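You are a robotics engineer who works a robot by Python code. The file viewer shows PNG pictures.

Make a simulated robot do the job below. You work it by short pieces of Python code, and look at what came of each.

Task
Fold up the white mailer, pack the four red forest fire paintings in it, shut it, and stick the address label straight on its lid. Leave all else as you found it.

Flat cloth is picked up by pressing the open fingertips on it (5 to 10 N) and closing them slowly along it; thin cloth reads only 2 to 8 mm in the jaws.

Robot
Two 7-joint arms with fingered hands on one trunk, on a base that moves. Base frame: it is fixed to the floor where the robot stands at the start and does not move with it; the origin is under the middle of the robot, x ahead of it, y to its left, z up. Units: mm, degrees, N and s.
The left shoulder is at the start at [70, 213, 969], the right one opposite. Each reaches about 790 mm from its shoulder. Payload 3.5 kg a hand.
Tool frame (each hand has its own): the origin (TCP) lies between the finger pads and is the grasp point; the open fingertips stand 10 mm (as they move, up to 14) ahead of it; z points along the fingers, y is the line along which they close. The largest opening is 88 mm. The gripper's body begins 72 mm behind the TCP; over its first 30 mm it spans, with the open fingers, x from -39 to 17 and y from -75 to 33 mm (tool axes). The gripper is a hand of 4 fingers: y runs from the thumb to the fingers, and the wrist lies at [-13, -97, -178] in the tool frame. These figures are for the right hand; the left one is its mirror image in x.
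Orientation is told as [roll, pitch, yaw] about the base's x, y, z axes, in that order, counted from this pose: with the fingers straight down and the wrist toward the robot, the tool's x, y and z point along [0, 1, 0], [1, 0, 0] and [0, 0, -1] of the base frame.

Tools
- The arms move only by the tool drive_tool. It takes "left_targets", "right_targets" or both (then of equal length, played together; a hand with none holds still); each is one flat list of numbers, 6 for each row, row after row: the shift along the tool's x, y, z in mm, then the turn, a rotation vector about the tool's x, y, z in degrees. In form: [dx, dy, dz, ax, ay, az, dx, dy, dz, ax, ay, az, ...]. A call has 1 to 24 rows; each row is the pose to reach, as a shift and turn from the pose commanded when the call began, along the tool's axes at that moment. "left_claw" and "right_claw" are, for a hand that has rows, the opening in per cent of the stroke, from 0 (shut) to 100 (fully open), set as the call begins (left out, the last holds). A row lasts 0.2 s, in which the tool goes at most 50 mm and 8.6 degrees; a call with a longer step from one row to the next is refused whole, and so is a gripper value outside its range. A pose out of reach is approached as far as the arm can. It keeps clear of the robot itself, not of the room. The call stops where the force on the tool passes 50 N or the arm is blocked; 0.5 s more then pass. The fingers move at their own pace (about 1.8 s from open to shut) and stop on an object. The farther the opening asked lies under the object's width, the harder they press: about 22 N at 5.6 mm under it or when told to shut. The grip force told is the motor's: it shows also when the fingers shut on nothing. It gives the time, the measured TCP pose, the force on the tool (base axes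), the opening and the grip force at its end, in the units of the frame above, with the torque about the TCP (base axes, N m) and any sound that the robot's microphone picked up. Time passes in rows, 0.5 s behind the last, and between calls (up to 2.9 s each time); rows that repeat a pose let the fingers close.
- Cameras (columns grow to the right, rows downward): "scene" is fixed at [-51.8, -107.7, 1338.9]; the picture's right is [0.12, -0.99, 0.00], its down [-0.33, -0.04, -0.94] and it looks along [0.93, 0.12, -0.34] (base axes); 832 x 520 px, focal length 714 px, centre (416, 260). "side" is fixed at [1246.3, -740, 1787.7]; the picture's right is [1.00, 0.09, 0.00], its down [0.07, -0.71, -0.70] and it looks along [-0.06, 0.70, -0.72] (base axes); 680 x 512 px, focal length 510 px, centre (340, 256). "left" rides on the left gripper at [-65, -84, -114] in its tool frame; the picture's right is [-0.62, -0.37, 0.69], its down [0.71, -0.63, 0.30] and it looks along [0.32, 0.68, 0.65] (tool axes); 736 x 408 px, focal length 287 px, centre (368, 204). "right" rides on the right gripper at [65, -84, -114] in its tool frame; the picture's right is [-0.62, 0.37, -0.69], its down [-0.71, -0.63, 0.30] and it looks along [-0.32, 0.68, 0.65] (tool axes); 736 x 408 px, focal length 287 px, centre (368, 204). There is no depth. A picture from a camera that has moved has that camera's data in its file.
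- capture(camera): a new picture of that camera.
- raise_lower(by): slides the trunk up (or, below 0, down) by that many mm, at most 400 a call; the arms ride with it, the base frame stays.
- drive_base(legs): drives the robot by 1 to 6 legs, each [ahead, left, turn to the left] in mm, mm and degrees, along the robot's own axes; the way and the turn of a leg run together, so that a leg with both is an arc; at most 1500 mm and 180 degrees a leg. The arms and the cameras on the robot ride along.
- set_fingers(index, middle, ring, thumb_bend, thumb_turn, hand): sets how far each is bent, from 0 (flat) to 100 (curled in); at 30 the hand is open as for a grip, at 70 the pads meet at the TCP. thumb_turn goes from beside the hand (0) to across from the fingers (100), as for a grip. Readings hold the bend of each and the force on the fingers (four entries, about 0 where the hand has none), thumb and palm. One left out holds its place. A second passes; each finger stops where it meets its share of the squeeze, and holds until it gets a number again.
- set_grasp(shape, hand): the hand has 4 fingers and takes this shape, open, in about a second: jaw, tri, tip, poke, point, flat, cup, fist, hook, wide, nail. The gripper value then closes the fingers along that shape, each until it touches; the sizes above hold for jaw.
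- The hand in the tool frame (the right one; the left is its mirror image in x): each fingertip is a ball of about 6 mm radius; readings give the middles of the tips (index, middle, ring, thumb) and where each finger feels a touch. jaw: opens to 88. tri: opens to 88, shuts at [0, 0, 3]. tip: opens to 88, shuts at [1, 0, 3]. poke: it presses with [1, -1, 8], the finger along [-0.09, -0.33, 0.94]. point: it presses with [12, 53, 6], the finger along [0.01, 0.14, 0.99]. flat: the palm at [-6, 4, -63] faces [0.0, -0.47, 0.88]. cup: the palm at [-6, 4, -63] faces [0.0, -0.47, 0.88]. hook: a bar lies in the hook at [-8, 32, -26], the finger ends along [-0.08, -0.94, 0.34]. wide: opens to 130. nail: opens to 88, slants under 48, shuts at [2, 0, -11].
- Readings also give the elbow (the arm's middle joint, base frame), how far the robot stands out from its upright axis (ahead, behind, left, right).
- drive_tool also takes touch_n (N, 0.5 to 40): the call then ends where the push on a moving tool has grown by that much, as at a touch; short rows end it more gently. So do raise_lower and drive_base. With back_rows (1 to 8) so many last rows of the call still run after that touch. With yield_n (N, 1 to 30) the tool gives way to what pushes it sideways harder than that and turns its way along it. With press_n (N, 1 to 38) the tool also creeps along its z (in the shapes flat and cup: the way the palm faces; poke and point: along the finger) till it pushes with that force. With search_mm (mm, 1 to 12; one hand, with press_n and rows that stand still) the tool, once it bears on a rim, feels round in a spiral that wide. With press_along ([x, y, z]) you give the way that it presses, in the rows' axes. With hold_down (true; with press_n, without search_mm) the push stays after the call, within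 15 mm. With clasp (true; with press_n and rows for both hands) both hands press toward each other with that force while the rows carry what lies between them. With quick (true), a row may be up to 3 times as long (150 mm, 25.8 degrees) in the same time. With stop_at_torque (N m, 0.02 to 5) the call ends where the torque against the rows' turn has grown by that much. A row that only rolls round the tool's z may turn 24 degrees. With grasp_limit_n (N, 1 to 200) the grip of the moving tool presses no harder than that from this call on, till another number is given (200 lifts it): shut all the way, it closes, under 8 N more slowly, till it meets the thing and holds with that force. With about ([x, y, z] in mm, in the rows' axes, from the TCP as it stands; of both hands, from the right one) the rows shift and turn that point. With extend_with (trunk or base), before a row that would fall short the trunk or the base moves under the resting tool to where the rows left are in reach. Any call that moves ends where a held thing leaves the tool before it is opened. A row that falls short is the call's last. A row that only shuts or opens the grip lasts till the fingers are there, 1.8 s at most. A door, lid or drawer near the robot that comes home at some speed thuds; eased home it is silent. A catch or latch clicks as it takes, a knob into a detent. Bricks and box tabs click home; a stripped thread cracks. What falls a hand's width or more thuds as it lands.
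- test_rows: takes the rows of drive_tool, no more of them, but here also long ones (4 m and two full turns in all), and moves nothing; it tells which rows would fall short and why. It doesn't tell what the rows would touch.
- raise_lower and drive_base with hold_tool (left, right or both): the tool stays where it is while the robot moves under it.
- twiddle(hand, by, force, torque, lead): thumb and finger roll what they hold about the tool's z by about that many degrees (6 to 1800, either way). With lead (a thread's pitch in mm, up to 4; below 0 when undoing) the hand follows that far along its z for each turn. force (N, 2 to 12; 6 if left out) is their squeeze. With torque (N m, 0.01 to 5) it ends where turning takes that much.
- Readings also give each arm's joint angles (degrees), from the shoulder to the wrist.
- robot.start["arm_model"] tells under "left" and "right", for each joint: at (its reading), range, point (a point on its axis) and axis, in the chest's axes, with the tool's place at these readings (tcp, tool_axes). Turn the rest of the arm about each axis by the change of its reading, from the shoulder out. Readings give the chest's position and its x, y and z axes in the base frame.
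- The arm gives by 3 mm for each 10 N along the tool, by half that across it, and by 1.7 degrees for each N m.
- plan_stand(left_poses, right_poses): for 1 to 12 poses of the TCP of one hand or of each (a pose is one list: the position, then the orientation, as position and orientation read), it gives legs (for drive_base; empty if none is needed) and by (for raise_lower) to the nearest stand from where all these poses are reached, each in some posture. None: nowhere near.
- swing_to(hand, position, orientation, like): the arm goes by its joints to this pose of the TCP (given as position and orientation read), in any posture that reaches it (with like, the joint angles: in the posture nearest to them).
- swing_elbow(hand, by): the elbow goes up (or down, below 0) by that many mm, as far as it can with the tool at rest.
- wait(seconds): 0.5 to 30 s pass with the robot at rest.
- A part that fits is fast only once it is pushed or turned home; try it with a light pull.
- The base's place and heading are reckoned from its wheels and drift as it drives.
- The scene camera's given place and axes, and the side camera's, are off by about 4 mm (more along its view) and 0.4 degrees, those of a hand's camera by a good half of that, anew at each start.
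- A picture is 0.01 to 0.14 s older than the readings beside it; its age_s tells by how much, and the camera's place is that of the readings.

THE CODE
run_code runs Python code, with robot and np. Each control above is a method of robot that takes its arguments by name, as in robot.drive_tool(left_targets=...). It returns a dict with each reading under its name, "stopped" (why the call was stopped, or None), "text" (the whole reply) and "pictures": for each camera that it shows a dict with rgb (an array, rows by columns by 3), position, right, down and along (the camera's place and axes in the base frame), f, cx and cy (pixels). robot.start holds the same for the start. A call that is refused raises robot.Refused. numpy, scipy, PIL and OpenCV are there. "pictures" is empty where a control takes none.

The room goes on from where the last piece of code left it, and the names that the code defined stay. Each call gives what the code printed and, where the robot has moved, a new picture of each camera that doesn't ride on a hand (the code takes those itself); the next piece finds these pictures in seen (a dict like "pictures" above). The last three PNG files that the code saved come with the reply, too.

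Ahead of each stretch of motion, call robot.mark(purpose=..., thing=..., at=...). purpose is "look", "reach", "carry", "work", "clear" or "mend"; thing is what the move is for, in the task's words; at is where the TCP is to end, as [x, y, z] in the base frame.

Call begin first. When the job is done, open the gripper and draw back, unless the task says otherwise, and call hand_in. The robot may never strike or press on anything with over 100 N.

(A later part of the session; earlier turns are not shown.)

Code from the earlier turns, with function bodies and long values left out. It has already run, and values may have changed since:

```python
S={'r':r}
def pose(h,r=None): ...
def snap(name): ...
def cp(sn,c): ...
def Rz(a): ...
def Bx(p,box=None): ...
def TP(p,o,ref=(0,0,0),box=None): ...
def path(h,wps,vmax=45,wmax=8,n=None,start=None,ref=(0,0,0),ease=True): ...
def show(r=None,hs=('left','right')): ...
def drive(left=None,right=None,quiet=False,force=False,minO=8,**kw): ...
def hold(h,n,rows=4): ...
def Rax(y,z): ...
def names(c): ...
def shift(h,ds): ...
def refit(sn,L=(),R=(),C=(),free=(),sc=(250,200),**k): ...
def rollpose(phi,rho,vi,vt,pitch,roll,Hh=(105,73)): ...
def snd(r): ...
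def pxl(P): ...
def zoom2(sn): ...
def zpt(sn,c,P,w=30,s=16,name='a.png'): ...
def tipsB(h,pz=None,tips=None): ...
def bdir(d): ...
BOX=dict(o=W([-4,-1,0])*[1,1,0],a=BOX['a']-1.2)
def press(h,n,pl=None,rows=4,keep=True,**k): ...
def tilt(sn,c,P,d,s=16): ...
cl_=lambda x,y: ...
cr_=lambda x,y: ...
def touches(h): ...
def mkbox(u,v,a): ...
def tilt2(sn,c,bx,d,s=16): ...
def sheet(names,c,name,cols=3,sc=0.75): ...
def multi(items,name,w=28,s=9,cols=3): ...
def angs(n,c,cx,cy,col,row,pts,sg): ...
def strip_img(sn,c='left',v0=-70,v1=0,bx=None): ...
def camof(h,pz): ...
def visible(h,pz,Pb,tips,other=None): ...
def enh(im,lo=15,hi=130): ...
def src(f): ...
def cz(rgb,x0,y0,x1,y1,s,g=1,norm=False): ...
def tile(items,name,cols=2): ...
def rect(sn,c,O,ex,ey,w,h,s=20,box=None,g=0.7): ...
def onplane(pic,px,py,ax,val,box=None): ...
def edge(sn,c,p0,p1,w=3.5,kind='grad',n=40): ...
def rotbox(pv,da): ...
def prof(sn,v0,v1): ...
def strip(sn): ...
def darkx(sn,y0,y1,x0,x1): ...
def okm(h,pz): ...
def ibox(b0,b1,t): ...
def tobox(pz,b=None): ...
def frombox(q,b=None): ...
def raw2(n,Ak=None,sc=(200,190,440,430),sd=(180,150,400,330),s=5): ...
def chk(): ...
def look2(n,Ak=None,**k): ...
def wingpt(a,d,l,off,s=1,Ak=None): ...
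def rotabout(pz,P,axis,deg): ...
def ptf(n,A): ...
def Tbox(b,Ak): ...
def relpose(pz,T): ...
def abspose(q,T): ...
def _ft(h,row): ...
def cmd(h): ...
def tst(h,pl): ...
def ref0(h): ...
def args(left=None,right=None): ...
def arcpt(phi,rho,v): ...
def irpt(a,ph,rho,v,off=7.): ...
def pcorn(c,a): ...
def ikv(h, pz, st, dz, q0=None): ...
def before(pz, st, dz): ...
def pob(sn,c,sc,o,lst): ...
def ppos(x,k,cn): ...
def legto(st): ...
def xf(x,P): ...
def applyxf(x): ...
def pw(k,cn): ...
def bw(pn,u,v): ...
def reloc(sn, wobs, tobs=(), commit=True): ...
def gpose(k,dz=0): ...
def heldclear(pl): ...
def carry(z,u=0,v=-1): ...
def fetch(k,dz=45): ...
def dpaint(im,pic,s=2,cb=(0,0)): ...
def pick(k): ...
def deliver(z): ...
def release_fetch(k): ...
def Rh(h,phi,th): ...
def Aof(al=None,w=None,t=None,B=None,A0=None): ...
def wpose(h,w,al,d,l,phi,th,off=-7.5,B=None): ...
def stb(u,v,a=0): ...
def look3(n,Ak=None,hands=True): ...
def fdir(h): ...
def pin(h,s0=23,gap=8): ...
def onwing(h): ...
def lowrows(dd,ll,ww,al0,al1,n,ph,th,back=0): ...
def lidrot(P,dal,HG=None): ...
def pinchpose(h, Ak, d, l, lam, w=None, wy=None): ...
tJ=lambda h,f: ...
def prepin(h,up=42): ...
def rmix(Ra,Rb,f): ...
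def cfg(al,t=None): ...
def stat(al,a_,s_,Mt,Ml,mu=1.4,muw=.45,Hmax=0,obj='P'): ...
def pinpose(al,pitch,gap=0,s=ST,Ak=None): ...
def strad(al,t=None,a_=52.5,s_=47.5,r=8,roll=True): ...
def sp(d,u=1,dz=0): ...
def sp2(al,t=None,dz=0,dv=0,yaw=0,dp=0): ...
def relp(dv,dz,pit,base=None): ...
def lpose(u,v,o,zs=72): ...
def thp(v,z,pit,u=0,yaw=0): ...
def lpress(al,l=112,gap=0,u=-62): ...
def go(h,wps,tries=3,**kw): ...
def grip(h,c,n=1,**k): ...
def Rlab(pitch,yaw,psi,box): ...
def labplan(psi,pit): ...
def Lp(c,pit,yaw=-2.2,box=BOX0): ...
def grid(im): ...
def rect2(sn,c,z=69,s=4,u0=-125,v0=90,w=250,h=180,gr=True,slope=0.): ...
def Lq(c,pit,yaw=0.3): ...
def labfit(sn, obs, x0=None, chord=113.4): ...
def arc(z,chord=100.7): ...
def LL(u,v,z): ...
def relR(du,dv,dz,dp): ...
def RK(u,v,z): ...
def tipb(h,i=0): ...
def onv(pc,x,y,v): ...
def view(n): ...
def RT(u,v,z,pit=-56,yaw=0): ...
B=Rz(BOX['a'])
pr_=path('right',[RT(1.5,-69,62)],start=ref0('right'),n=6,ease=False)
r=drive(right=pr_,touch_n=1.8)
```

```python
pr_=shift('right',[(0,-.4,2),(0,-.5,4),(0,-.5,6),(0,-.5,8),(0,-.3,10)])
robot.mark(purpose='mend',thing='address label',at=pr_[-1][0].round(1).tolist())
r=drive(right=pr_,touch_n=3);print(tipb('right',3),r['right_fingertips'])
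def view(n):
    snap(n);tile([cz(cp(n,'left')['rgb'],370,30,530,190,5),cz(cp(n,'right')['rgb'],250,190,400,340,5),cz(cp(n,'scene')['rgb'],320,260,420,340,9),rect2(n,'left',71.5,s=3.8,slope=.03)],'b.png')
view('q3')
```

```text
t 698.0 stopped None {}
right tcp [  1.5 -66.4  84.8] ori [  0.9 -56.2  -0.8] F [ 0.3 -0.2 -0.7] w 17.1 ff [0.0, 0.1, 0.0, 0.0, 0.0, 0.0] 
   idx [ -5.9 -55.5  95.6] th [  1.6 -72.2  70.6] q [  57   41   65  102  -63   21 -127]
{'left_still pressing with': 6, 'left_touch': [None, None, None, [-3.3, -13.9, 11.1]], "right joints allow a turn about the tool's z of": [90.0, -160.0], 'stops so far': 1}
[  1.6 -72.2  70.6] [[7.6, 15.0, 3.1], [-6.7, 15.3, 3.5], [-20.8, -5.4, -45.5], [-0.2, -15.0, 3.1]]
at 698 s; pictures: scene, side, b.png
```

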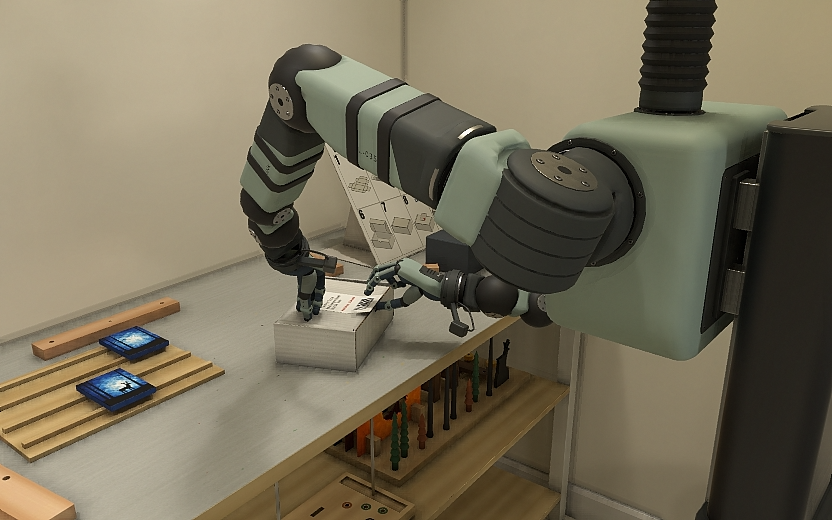

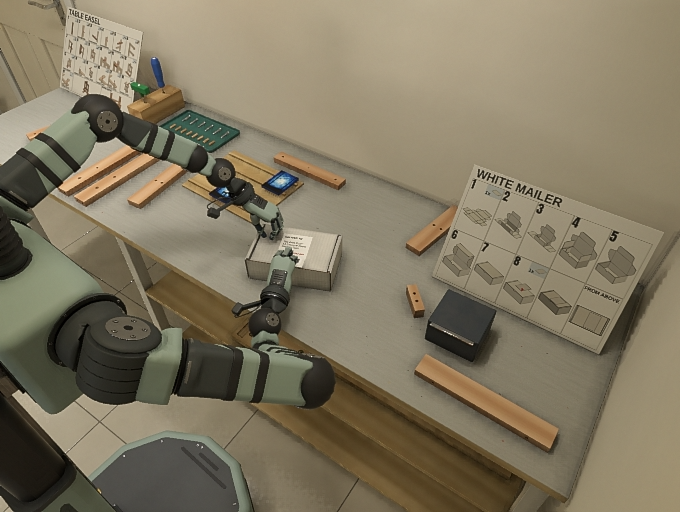

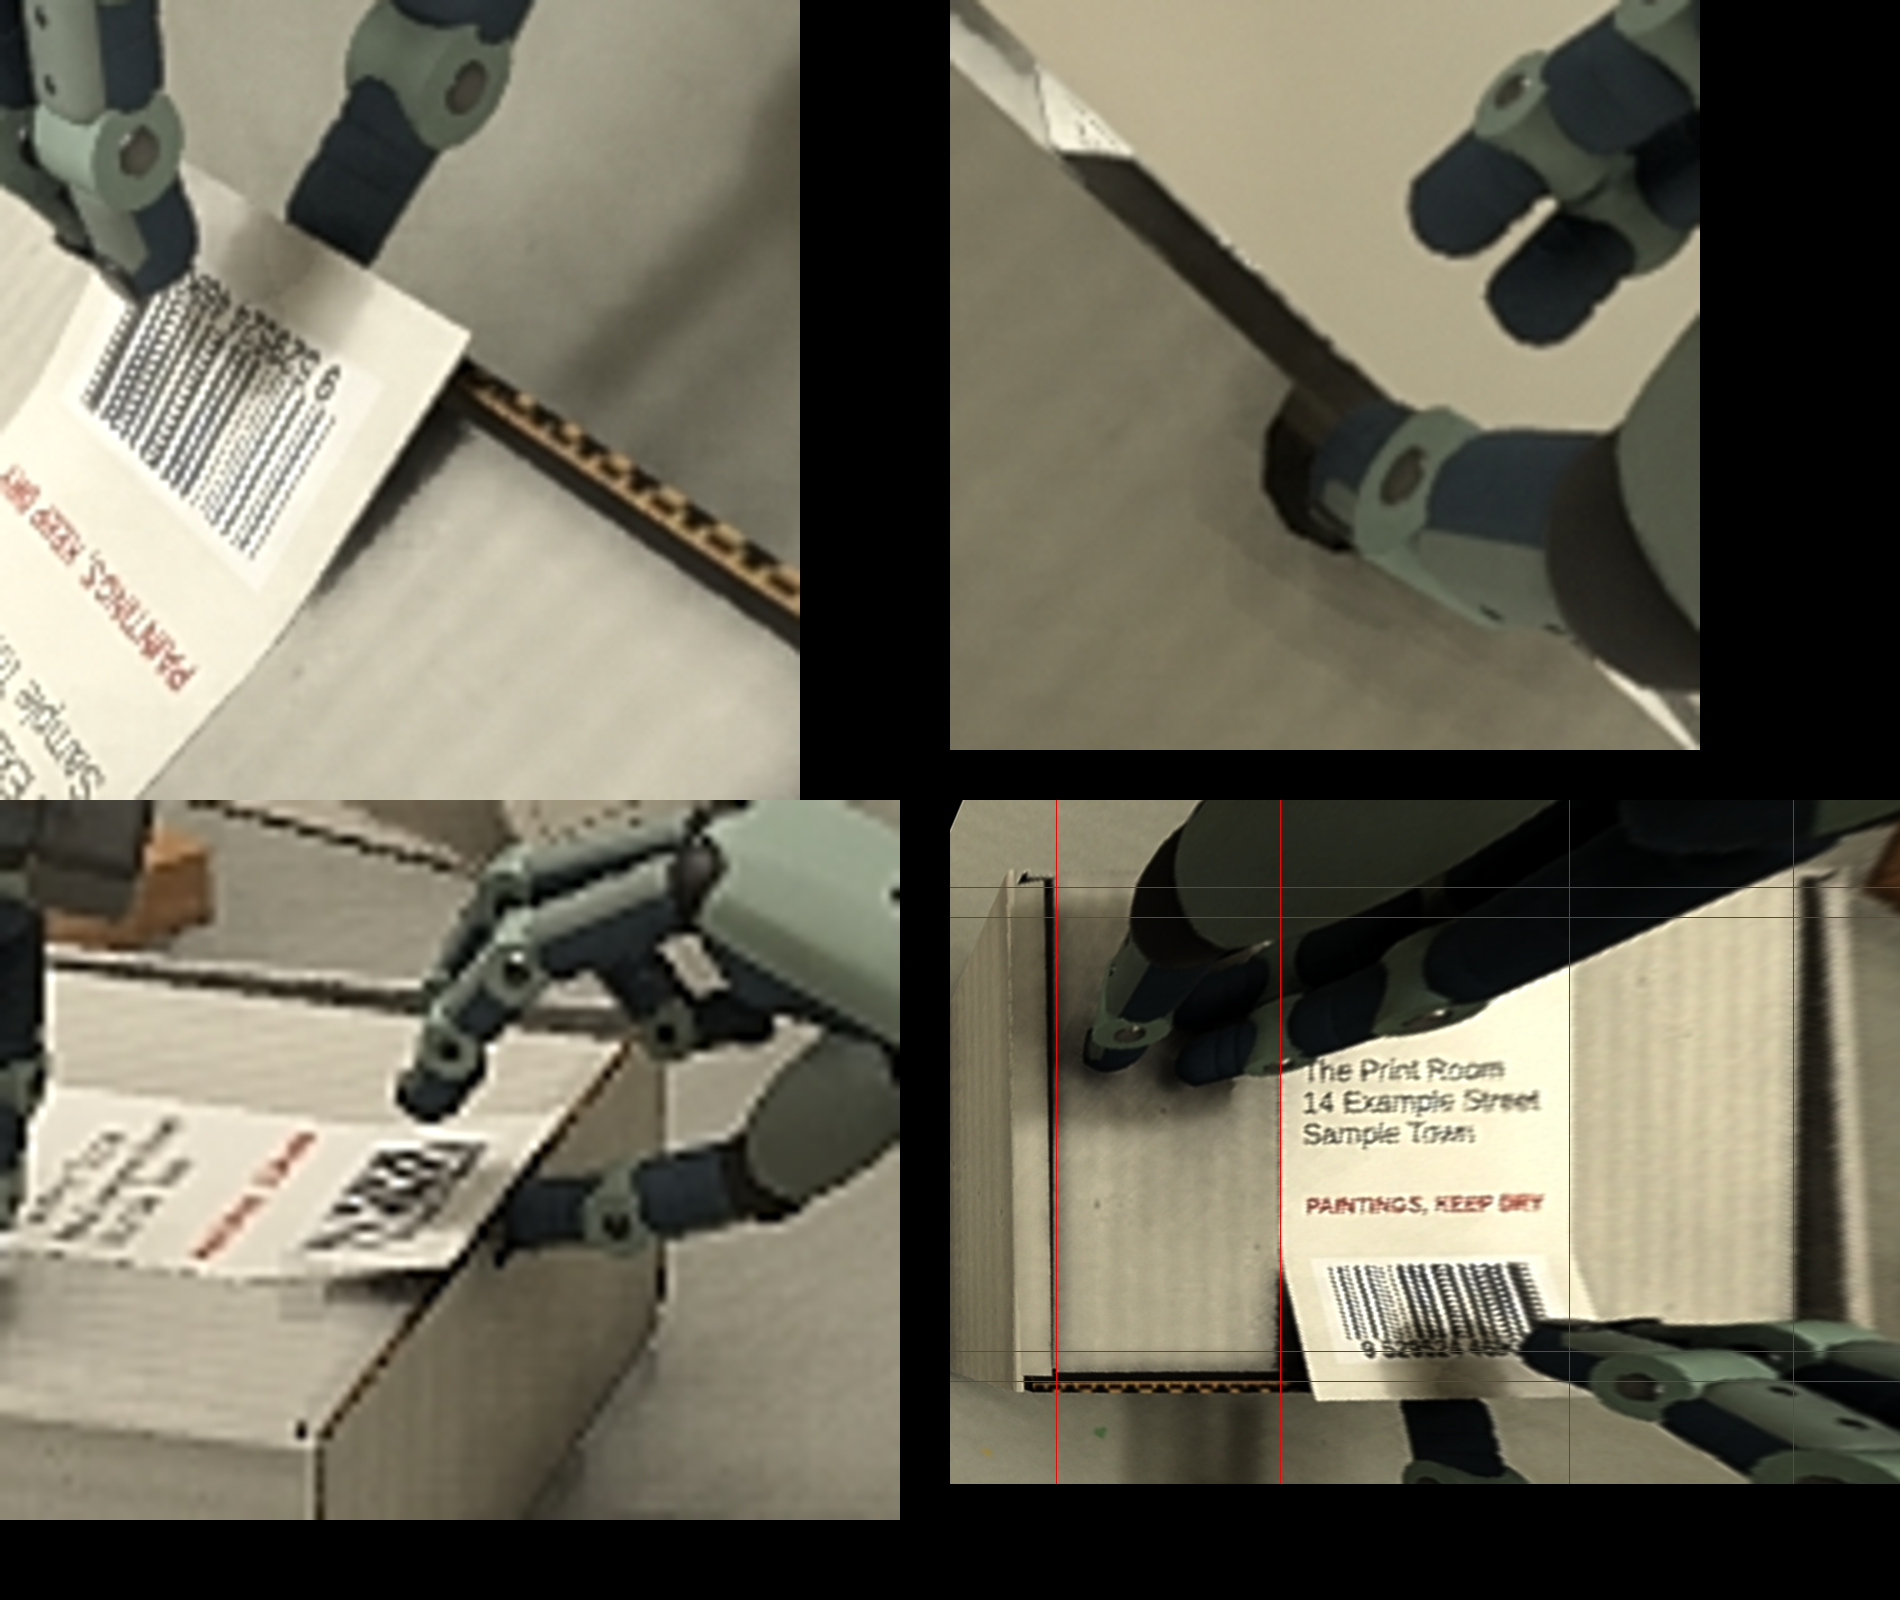

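```python
TH=np.array([-0.2,-15,3.1])
w=[RT(1.6,-71.7,72.5,-54),RT(1.6,-71,74.7,-52),RT(1.6,-70.3,77,-51),RT(1.6,-68.5,78.2,-51),RT(1.6,-66,78.5,-52),RT(1.6,-63,78.5,-53)]
robot.mark(purpose='mend',thing='address label',at=w[-1][0].round(1).tolist())
r=drive(right=w,touch_n=3);print(tipb('right',3),r['right_fingertips'])
view('q4')
```

```text
t 699.5 stopped None {}
right tcp [  2.2 -55.6  91.2] ori [ -0.6 -52.7   0.5] F [-0.1  0.2  0.9] w 17.1 ff [0.0, 0.0, 0.1, 0.0, 0.1, 0.1] 
   idx [ -5.5 -44.  101.2] th [  2.5 -62.2  77.4] q [  61   41   65  104  -57   26 -126]
{'left_still pressing with': 6, 'left_touch': [None, None, None, [-3.5, -13.1, 9.7]], "right joints allow a turn about the tool's z of": [90.0, -160.0], 'stops so far': 1}
[  2.5 -62.2  77.4] [[7.6, 15.0, 3.1], [-6.7, 15.3, 3.5], [-20.8, -5.4, -45.5], [-0.2, -15.0, 3.1]]
at 700 s; pictures: scene, side, b.png
```

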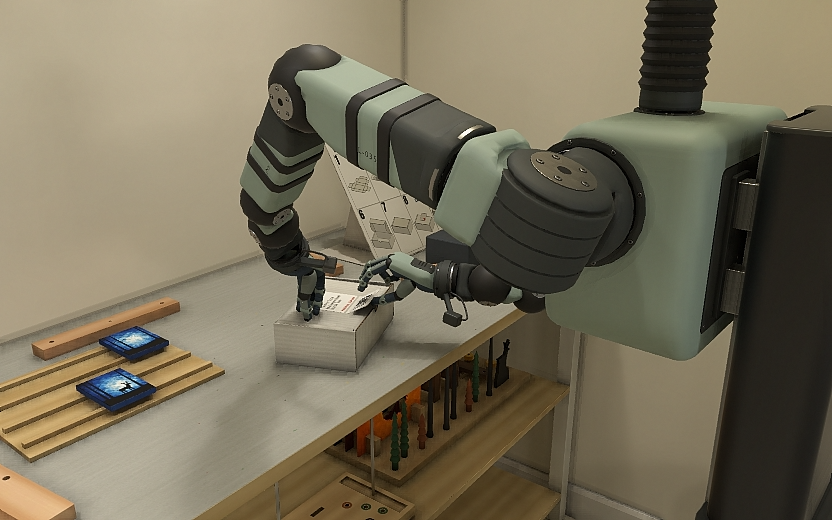

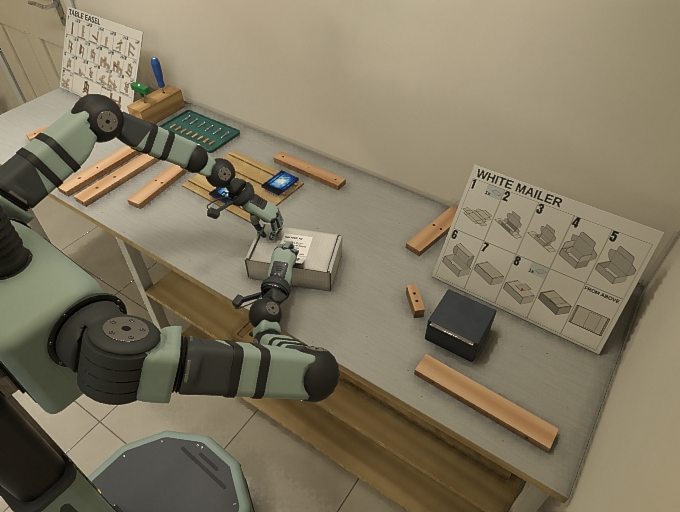

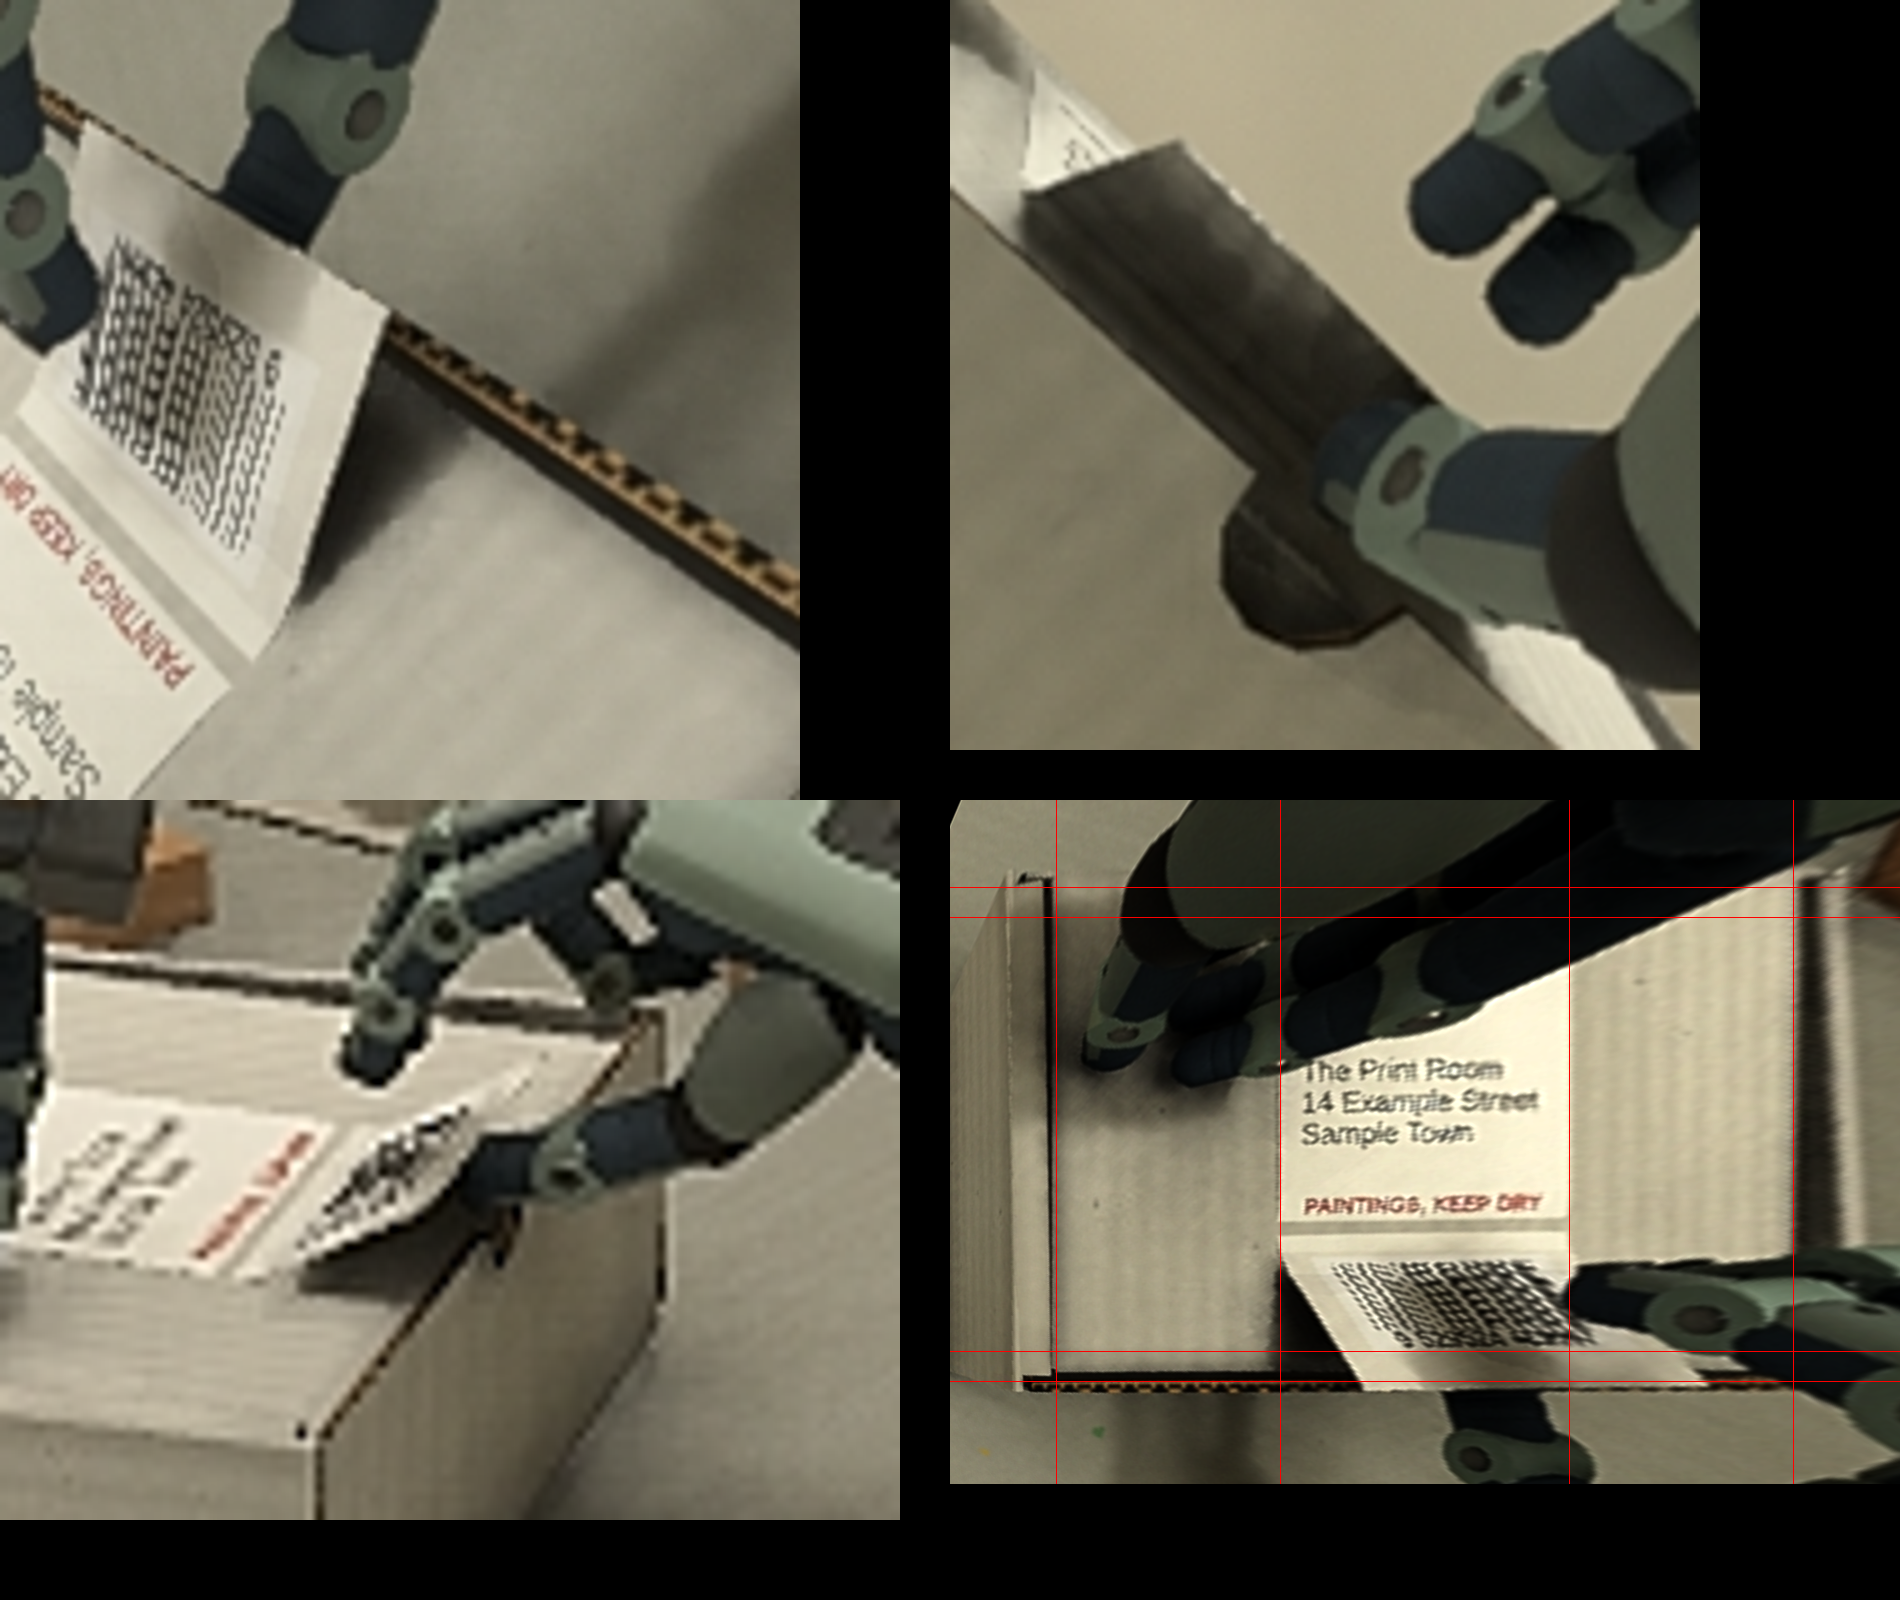

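```python
p_,R_=ref0('right')
c_now=Bx(p_+R_@np.array([0,-4,2.7]));print(c_now)
TC=np.array([0,-4,2.7])
goal=TP((1.2,-53.5,81.3),(0,-51,0),ref=TC)
pl=[(p_,R_),(p_+B@[0,.7,0],R_)]+path('right',[goal],start=(p_+B@[0,.7,0],R_),n=4,ease=False)
robot.mark(purpose='mend',thing='address label',at=goal[0].round(1).tolist())
r=drive(right=pl,right_claw=0,grasp_limit_n=8);print(tipb('right',3),r['right_fingertips'])
view('q5')
```

```text
[  2.2 -55.8  86.3]
t 701.8 stopped None {}
right tcp [  1.1 -55.3  88.7] ori [ -0.1 -51.6  -0.2] F [ 1.1 -4.9  3.9] w 0.0 ff [3.8, 4.4, 0.0, 0.1, 8.0, 0.0] 
   idx [ -6.4 -49.8  89.4] th [  1.1 -56.4  84.3] q [  62   41   65  104  -55   27 -124]
{'left_still pressing with': 6, 'left_touch': [None, None, None, [-1.5, -13.9, 9.7]], 'right_touch': [[7.1, 0.3, 1.6], [-7.8, 1.4, 2.8], None, [0.1, -0.4, 1.8]], "right joints allow a turn about the tool's z of": [80.0, -160.0], 'stops so far': 1}
[  1.1 -56.4  84.3] [[7.5, 4.0, 3.9], [-8.0, 4.1, 3.2], [-21.6, -5.8, -53.6], [0.0, -4.1, 1.9]]
at 702 s; pictures: scene, side, b.png
```

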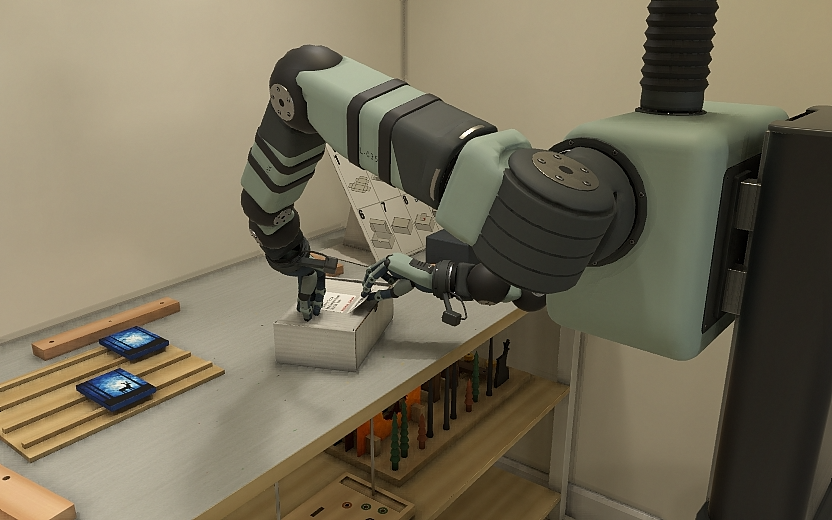

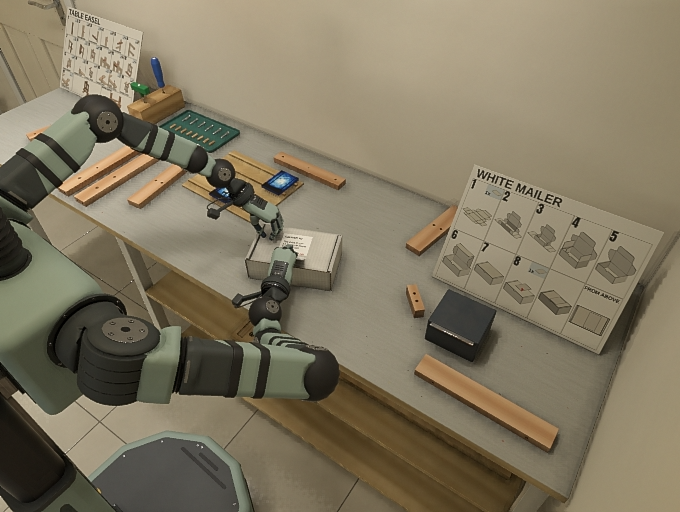

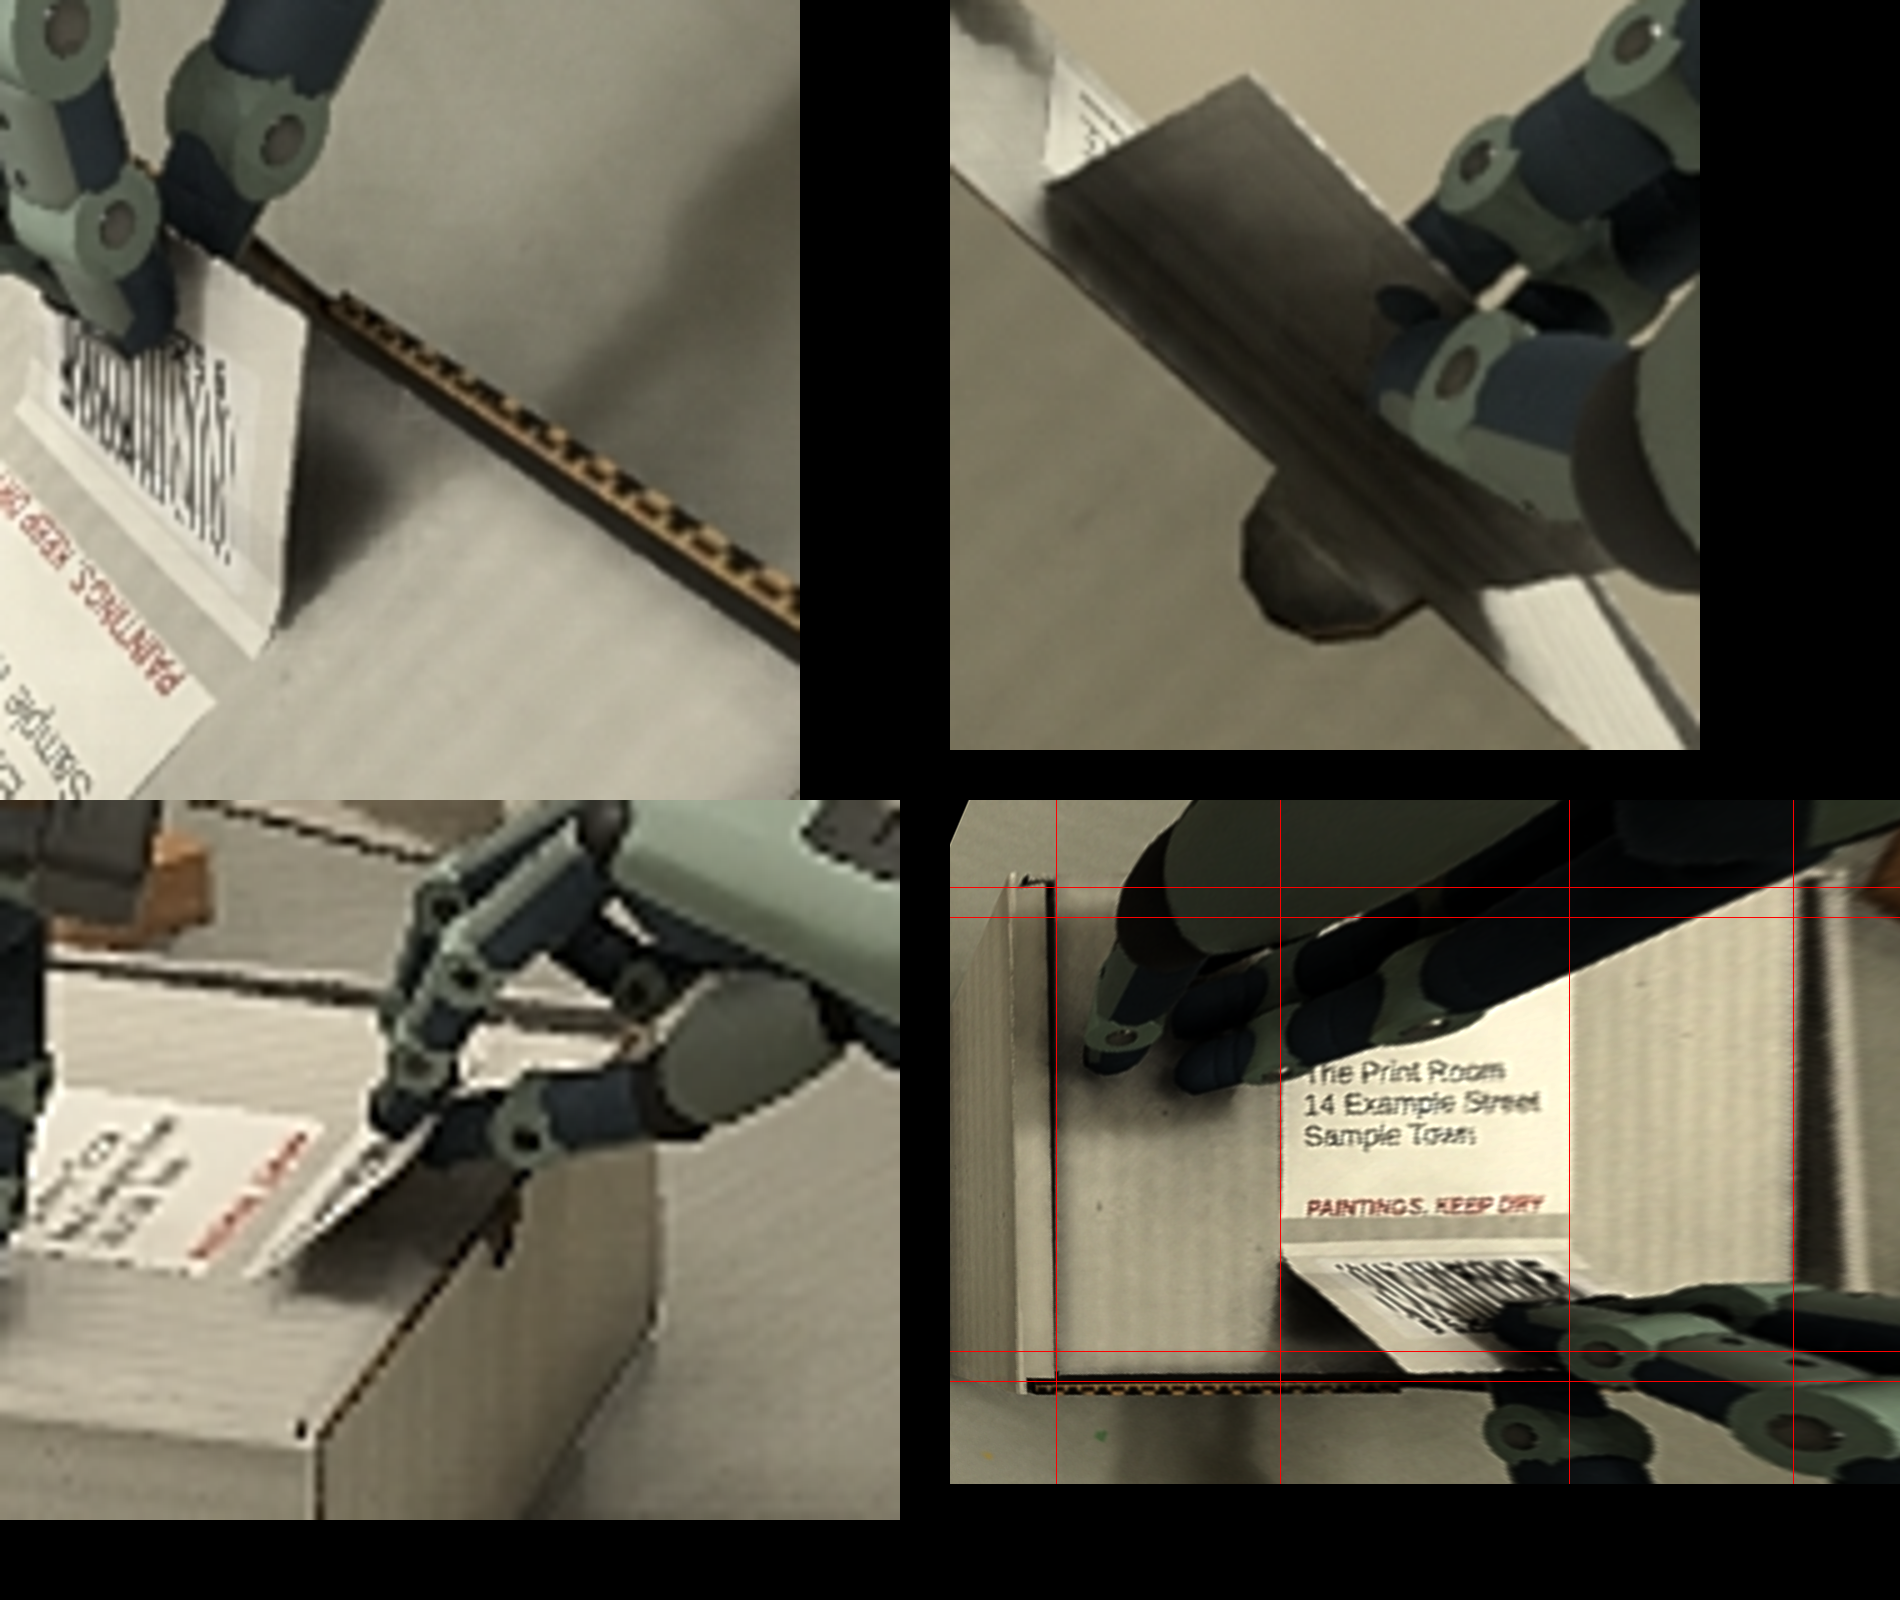

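```python
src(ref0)
p_,R_=ref0('right');print(Bx(p_),Bx(pose('right')[0]))
pl=[(p_+B@[0,-1.5,1.4],R_),(p_+B@[0,-2.8,2.8],R_),(p_+B@[0,-2.8,2.8],R_)]
robot.mark(purpose='mend',thing='address label',at=pl[-1][0].round(1).tolist())
r=drive(right=pl);print(tipb('right',3),r['right_fingertips'])
hold('left',11,rows=3);show(S['r'],['right'])
```

```text
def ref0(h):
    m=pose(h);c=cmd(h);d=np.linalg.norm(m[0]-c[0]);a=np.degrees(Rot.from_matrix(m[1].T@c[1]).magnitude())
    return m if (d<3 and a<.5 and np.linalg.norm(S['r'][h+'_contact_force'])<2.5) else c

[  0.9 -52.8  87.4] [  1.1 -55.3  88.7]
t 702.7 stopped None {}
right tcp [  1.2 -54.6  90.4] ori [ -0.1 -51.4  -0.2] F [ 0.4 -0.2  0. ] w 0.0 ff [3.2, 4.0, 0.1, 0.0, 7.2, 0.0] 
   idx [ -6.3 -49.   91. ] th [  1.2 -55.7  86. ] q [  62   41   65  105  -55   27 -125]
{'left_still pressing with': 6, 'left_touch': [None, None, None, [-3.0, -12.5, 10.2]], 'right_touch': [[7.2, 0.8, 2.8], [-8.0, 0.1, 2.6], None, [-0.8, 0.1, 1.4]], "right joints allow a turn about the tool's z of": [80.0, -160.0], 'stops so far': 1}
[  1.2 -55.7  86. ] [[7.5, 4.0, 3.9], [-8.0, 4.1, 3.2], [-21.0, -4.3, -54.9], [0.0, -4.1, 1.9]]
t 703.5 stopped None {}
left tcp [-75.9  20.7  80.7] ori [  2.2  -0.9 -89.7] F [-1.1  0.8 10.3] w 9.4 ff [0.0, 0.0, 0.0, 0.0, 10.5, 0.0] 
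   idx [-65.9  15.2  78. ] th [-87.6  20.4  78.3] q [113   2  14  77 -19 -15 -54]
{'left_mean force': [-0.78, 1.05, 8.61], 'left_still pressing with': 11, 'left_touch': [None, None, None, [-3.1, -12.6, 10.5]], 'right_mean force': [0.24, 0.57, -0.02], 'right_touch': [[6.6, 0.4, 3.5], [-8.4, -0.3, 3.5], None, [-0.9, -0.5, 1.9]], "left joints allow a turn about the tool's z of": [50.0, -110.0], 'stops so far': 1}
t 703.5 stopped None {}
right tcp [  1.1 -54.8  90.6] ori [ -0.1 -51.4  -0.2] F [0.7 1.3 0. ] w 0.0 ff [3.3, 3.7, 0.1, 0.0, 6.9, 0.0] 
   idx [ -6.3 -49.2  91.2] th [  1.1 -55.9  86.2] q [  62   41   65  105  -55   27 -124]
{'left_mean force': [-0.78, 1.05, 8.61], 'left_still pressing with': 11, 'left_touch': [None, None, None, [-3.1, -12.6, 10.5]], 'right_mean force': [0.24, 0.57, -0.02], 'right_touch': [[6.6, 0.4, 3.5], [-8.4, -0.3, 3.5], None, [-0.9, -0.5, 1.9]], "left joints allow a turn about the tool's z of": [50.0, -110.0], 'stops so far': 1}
at 704 s; pictures: scene, side
```

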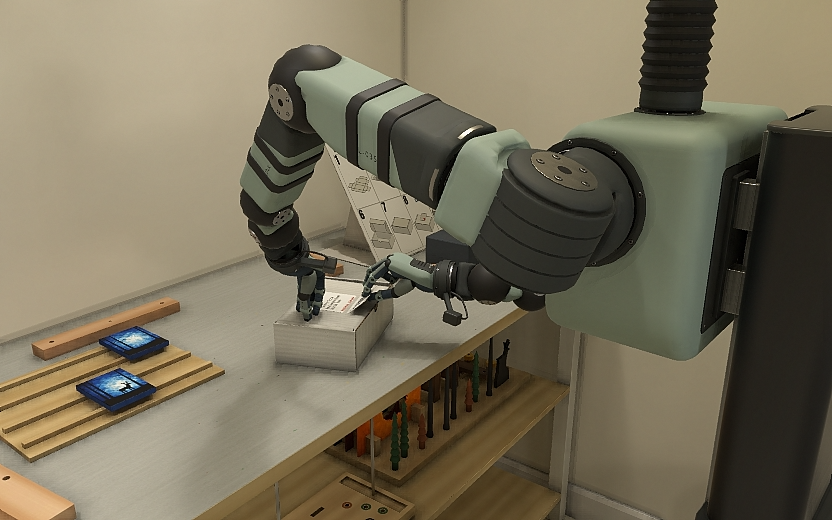

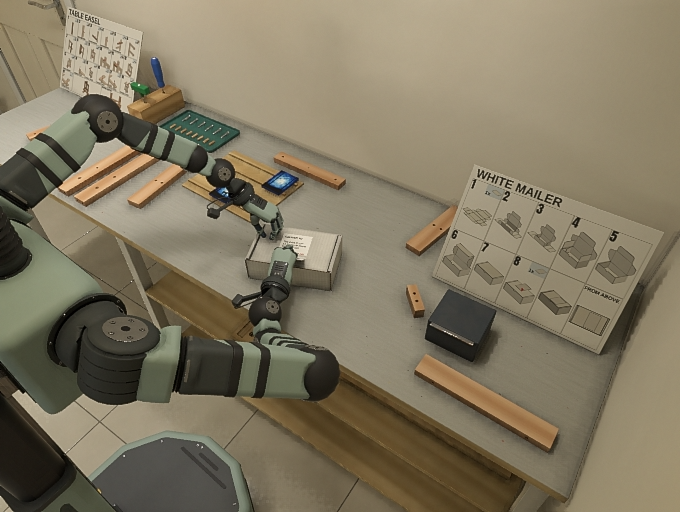

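```python
pl=shift('right',[(0,.4*k,1.6*k) for k in range(1,8)])
robot.mark(purpose='mend',thing='address label',at=pl[-1][0].round(1).tolist())
r=drive(right=pl,touch_n=4);print(tipb('right',3),r['right_fingertips']);show(r,['left'])
view('q6')
```

```text
t 705.7 stopped None {}
right tcp [  0.4 -51.7 101. ] ori [ -0.1 -51.5  -0.1] F [ 0.1  0.4 -0.4] w 0.0 ff [3.3, 3.6, 0.1, 0.1, 6.8, 0.1] 
   idx [ -7.1 -46.1 101.7] th [  0.4 -52.8  96.6] q [  63   42   65  106  -54   29 -124]
{'left_still pressing with': 11, 'left_touch': [None, None, None, [-2.7, -12.8, 9.8]], 'right_touch': [[7.6, -0.5, 1.8], [-8.2, -0.3, 3.1], None, [-0.3, -0.3, 2.2]], "right joints allow a turn about the tool's z of": [80.0, -160.0], 'stops so far': 1}
[  0.4 -52.8  96.6] [[7.5, 4.0, 3.9], [-8.0, 4.1, 3.2], [-21.0, -4.3, -54.9], [0.0, -4.1, 1.9]]
t 705.7 stopped None {}
left tcp [-75.7  20.3  81.1] ori [  2.2  -0.9 -89.7] F [-1.1 -0.2 10.4] w 8.3 ff [0.0, 0.0, 0.1, 0.1, 10.6, 0.0] 
   idx [-65.8  14.9  78.4] th [-87.2  20.7  77.7] q [113   1  14  77 -19 -15 -54]
{'left_still pressing with': 11, 'left_touch': [None, None, None, [-2.7, -12.8, 9.8]], 'right_touch': [[7.6, -0.5, 1.8], [-8.2, -0.3, 3.1], None, [-0.3, -0.3, 2.2]], "right joints allow a turn about the tool's z of": [80.0, -160.0], 'stops so far': 1}
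at 706 s; pictures: scene, side, b.png
```

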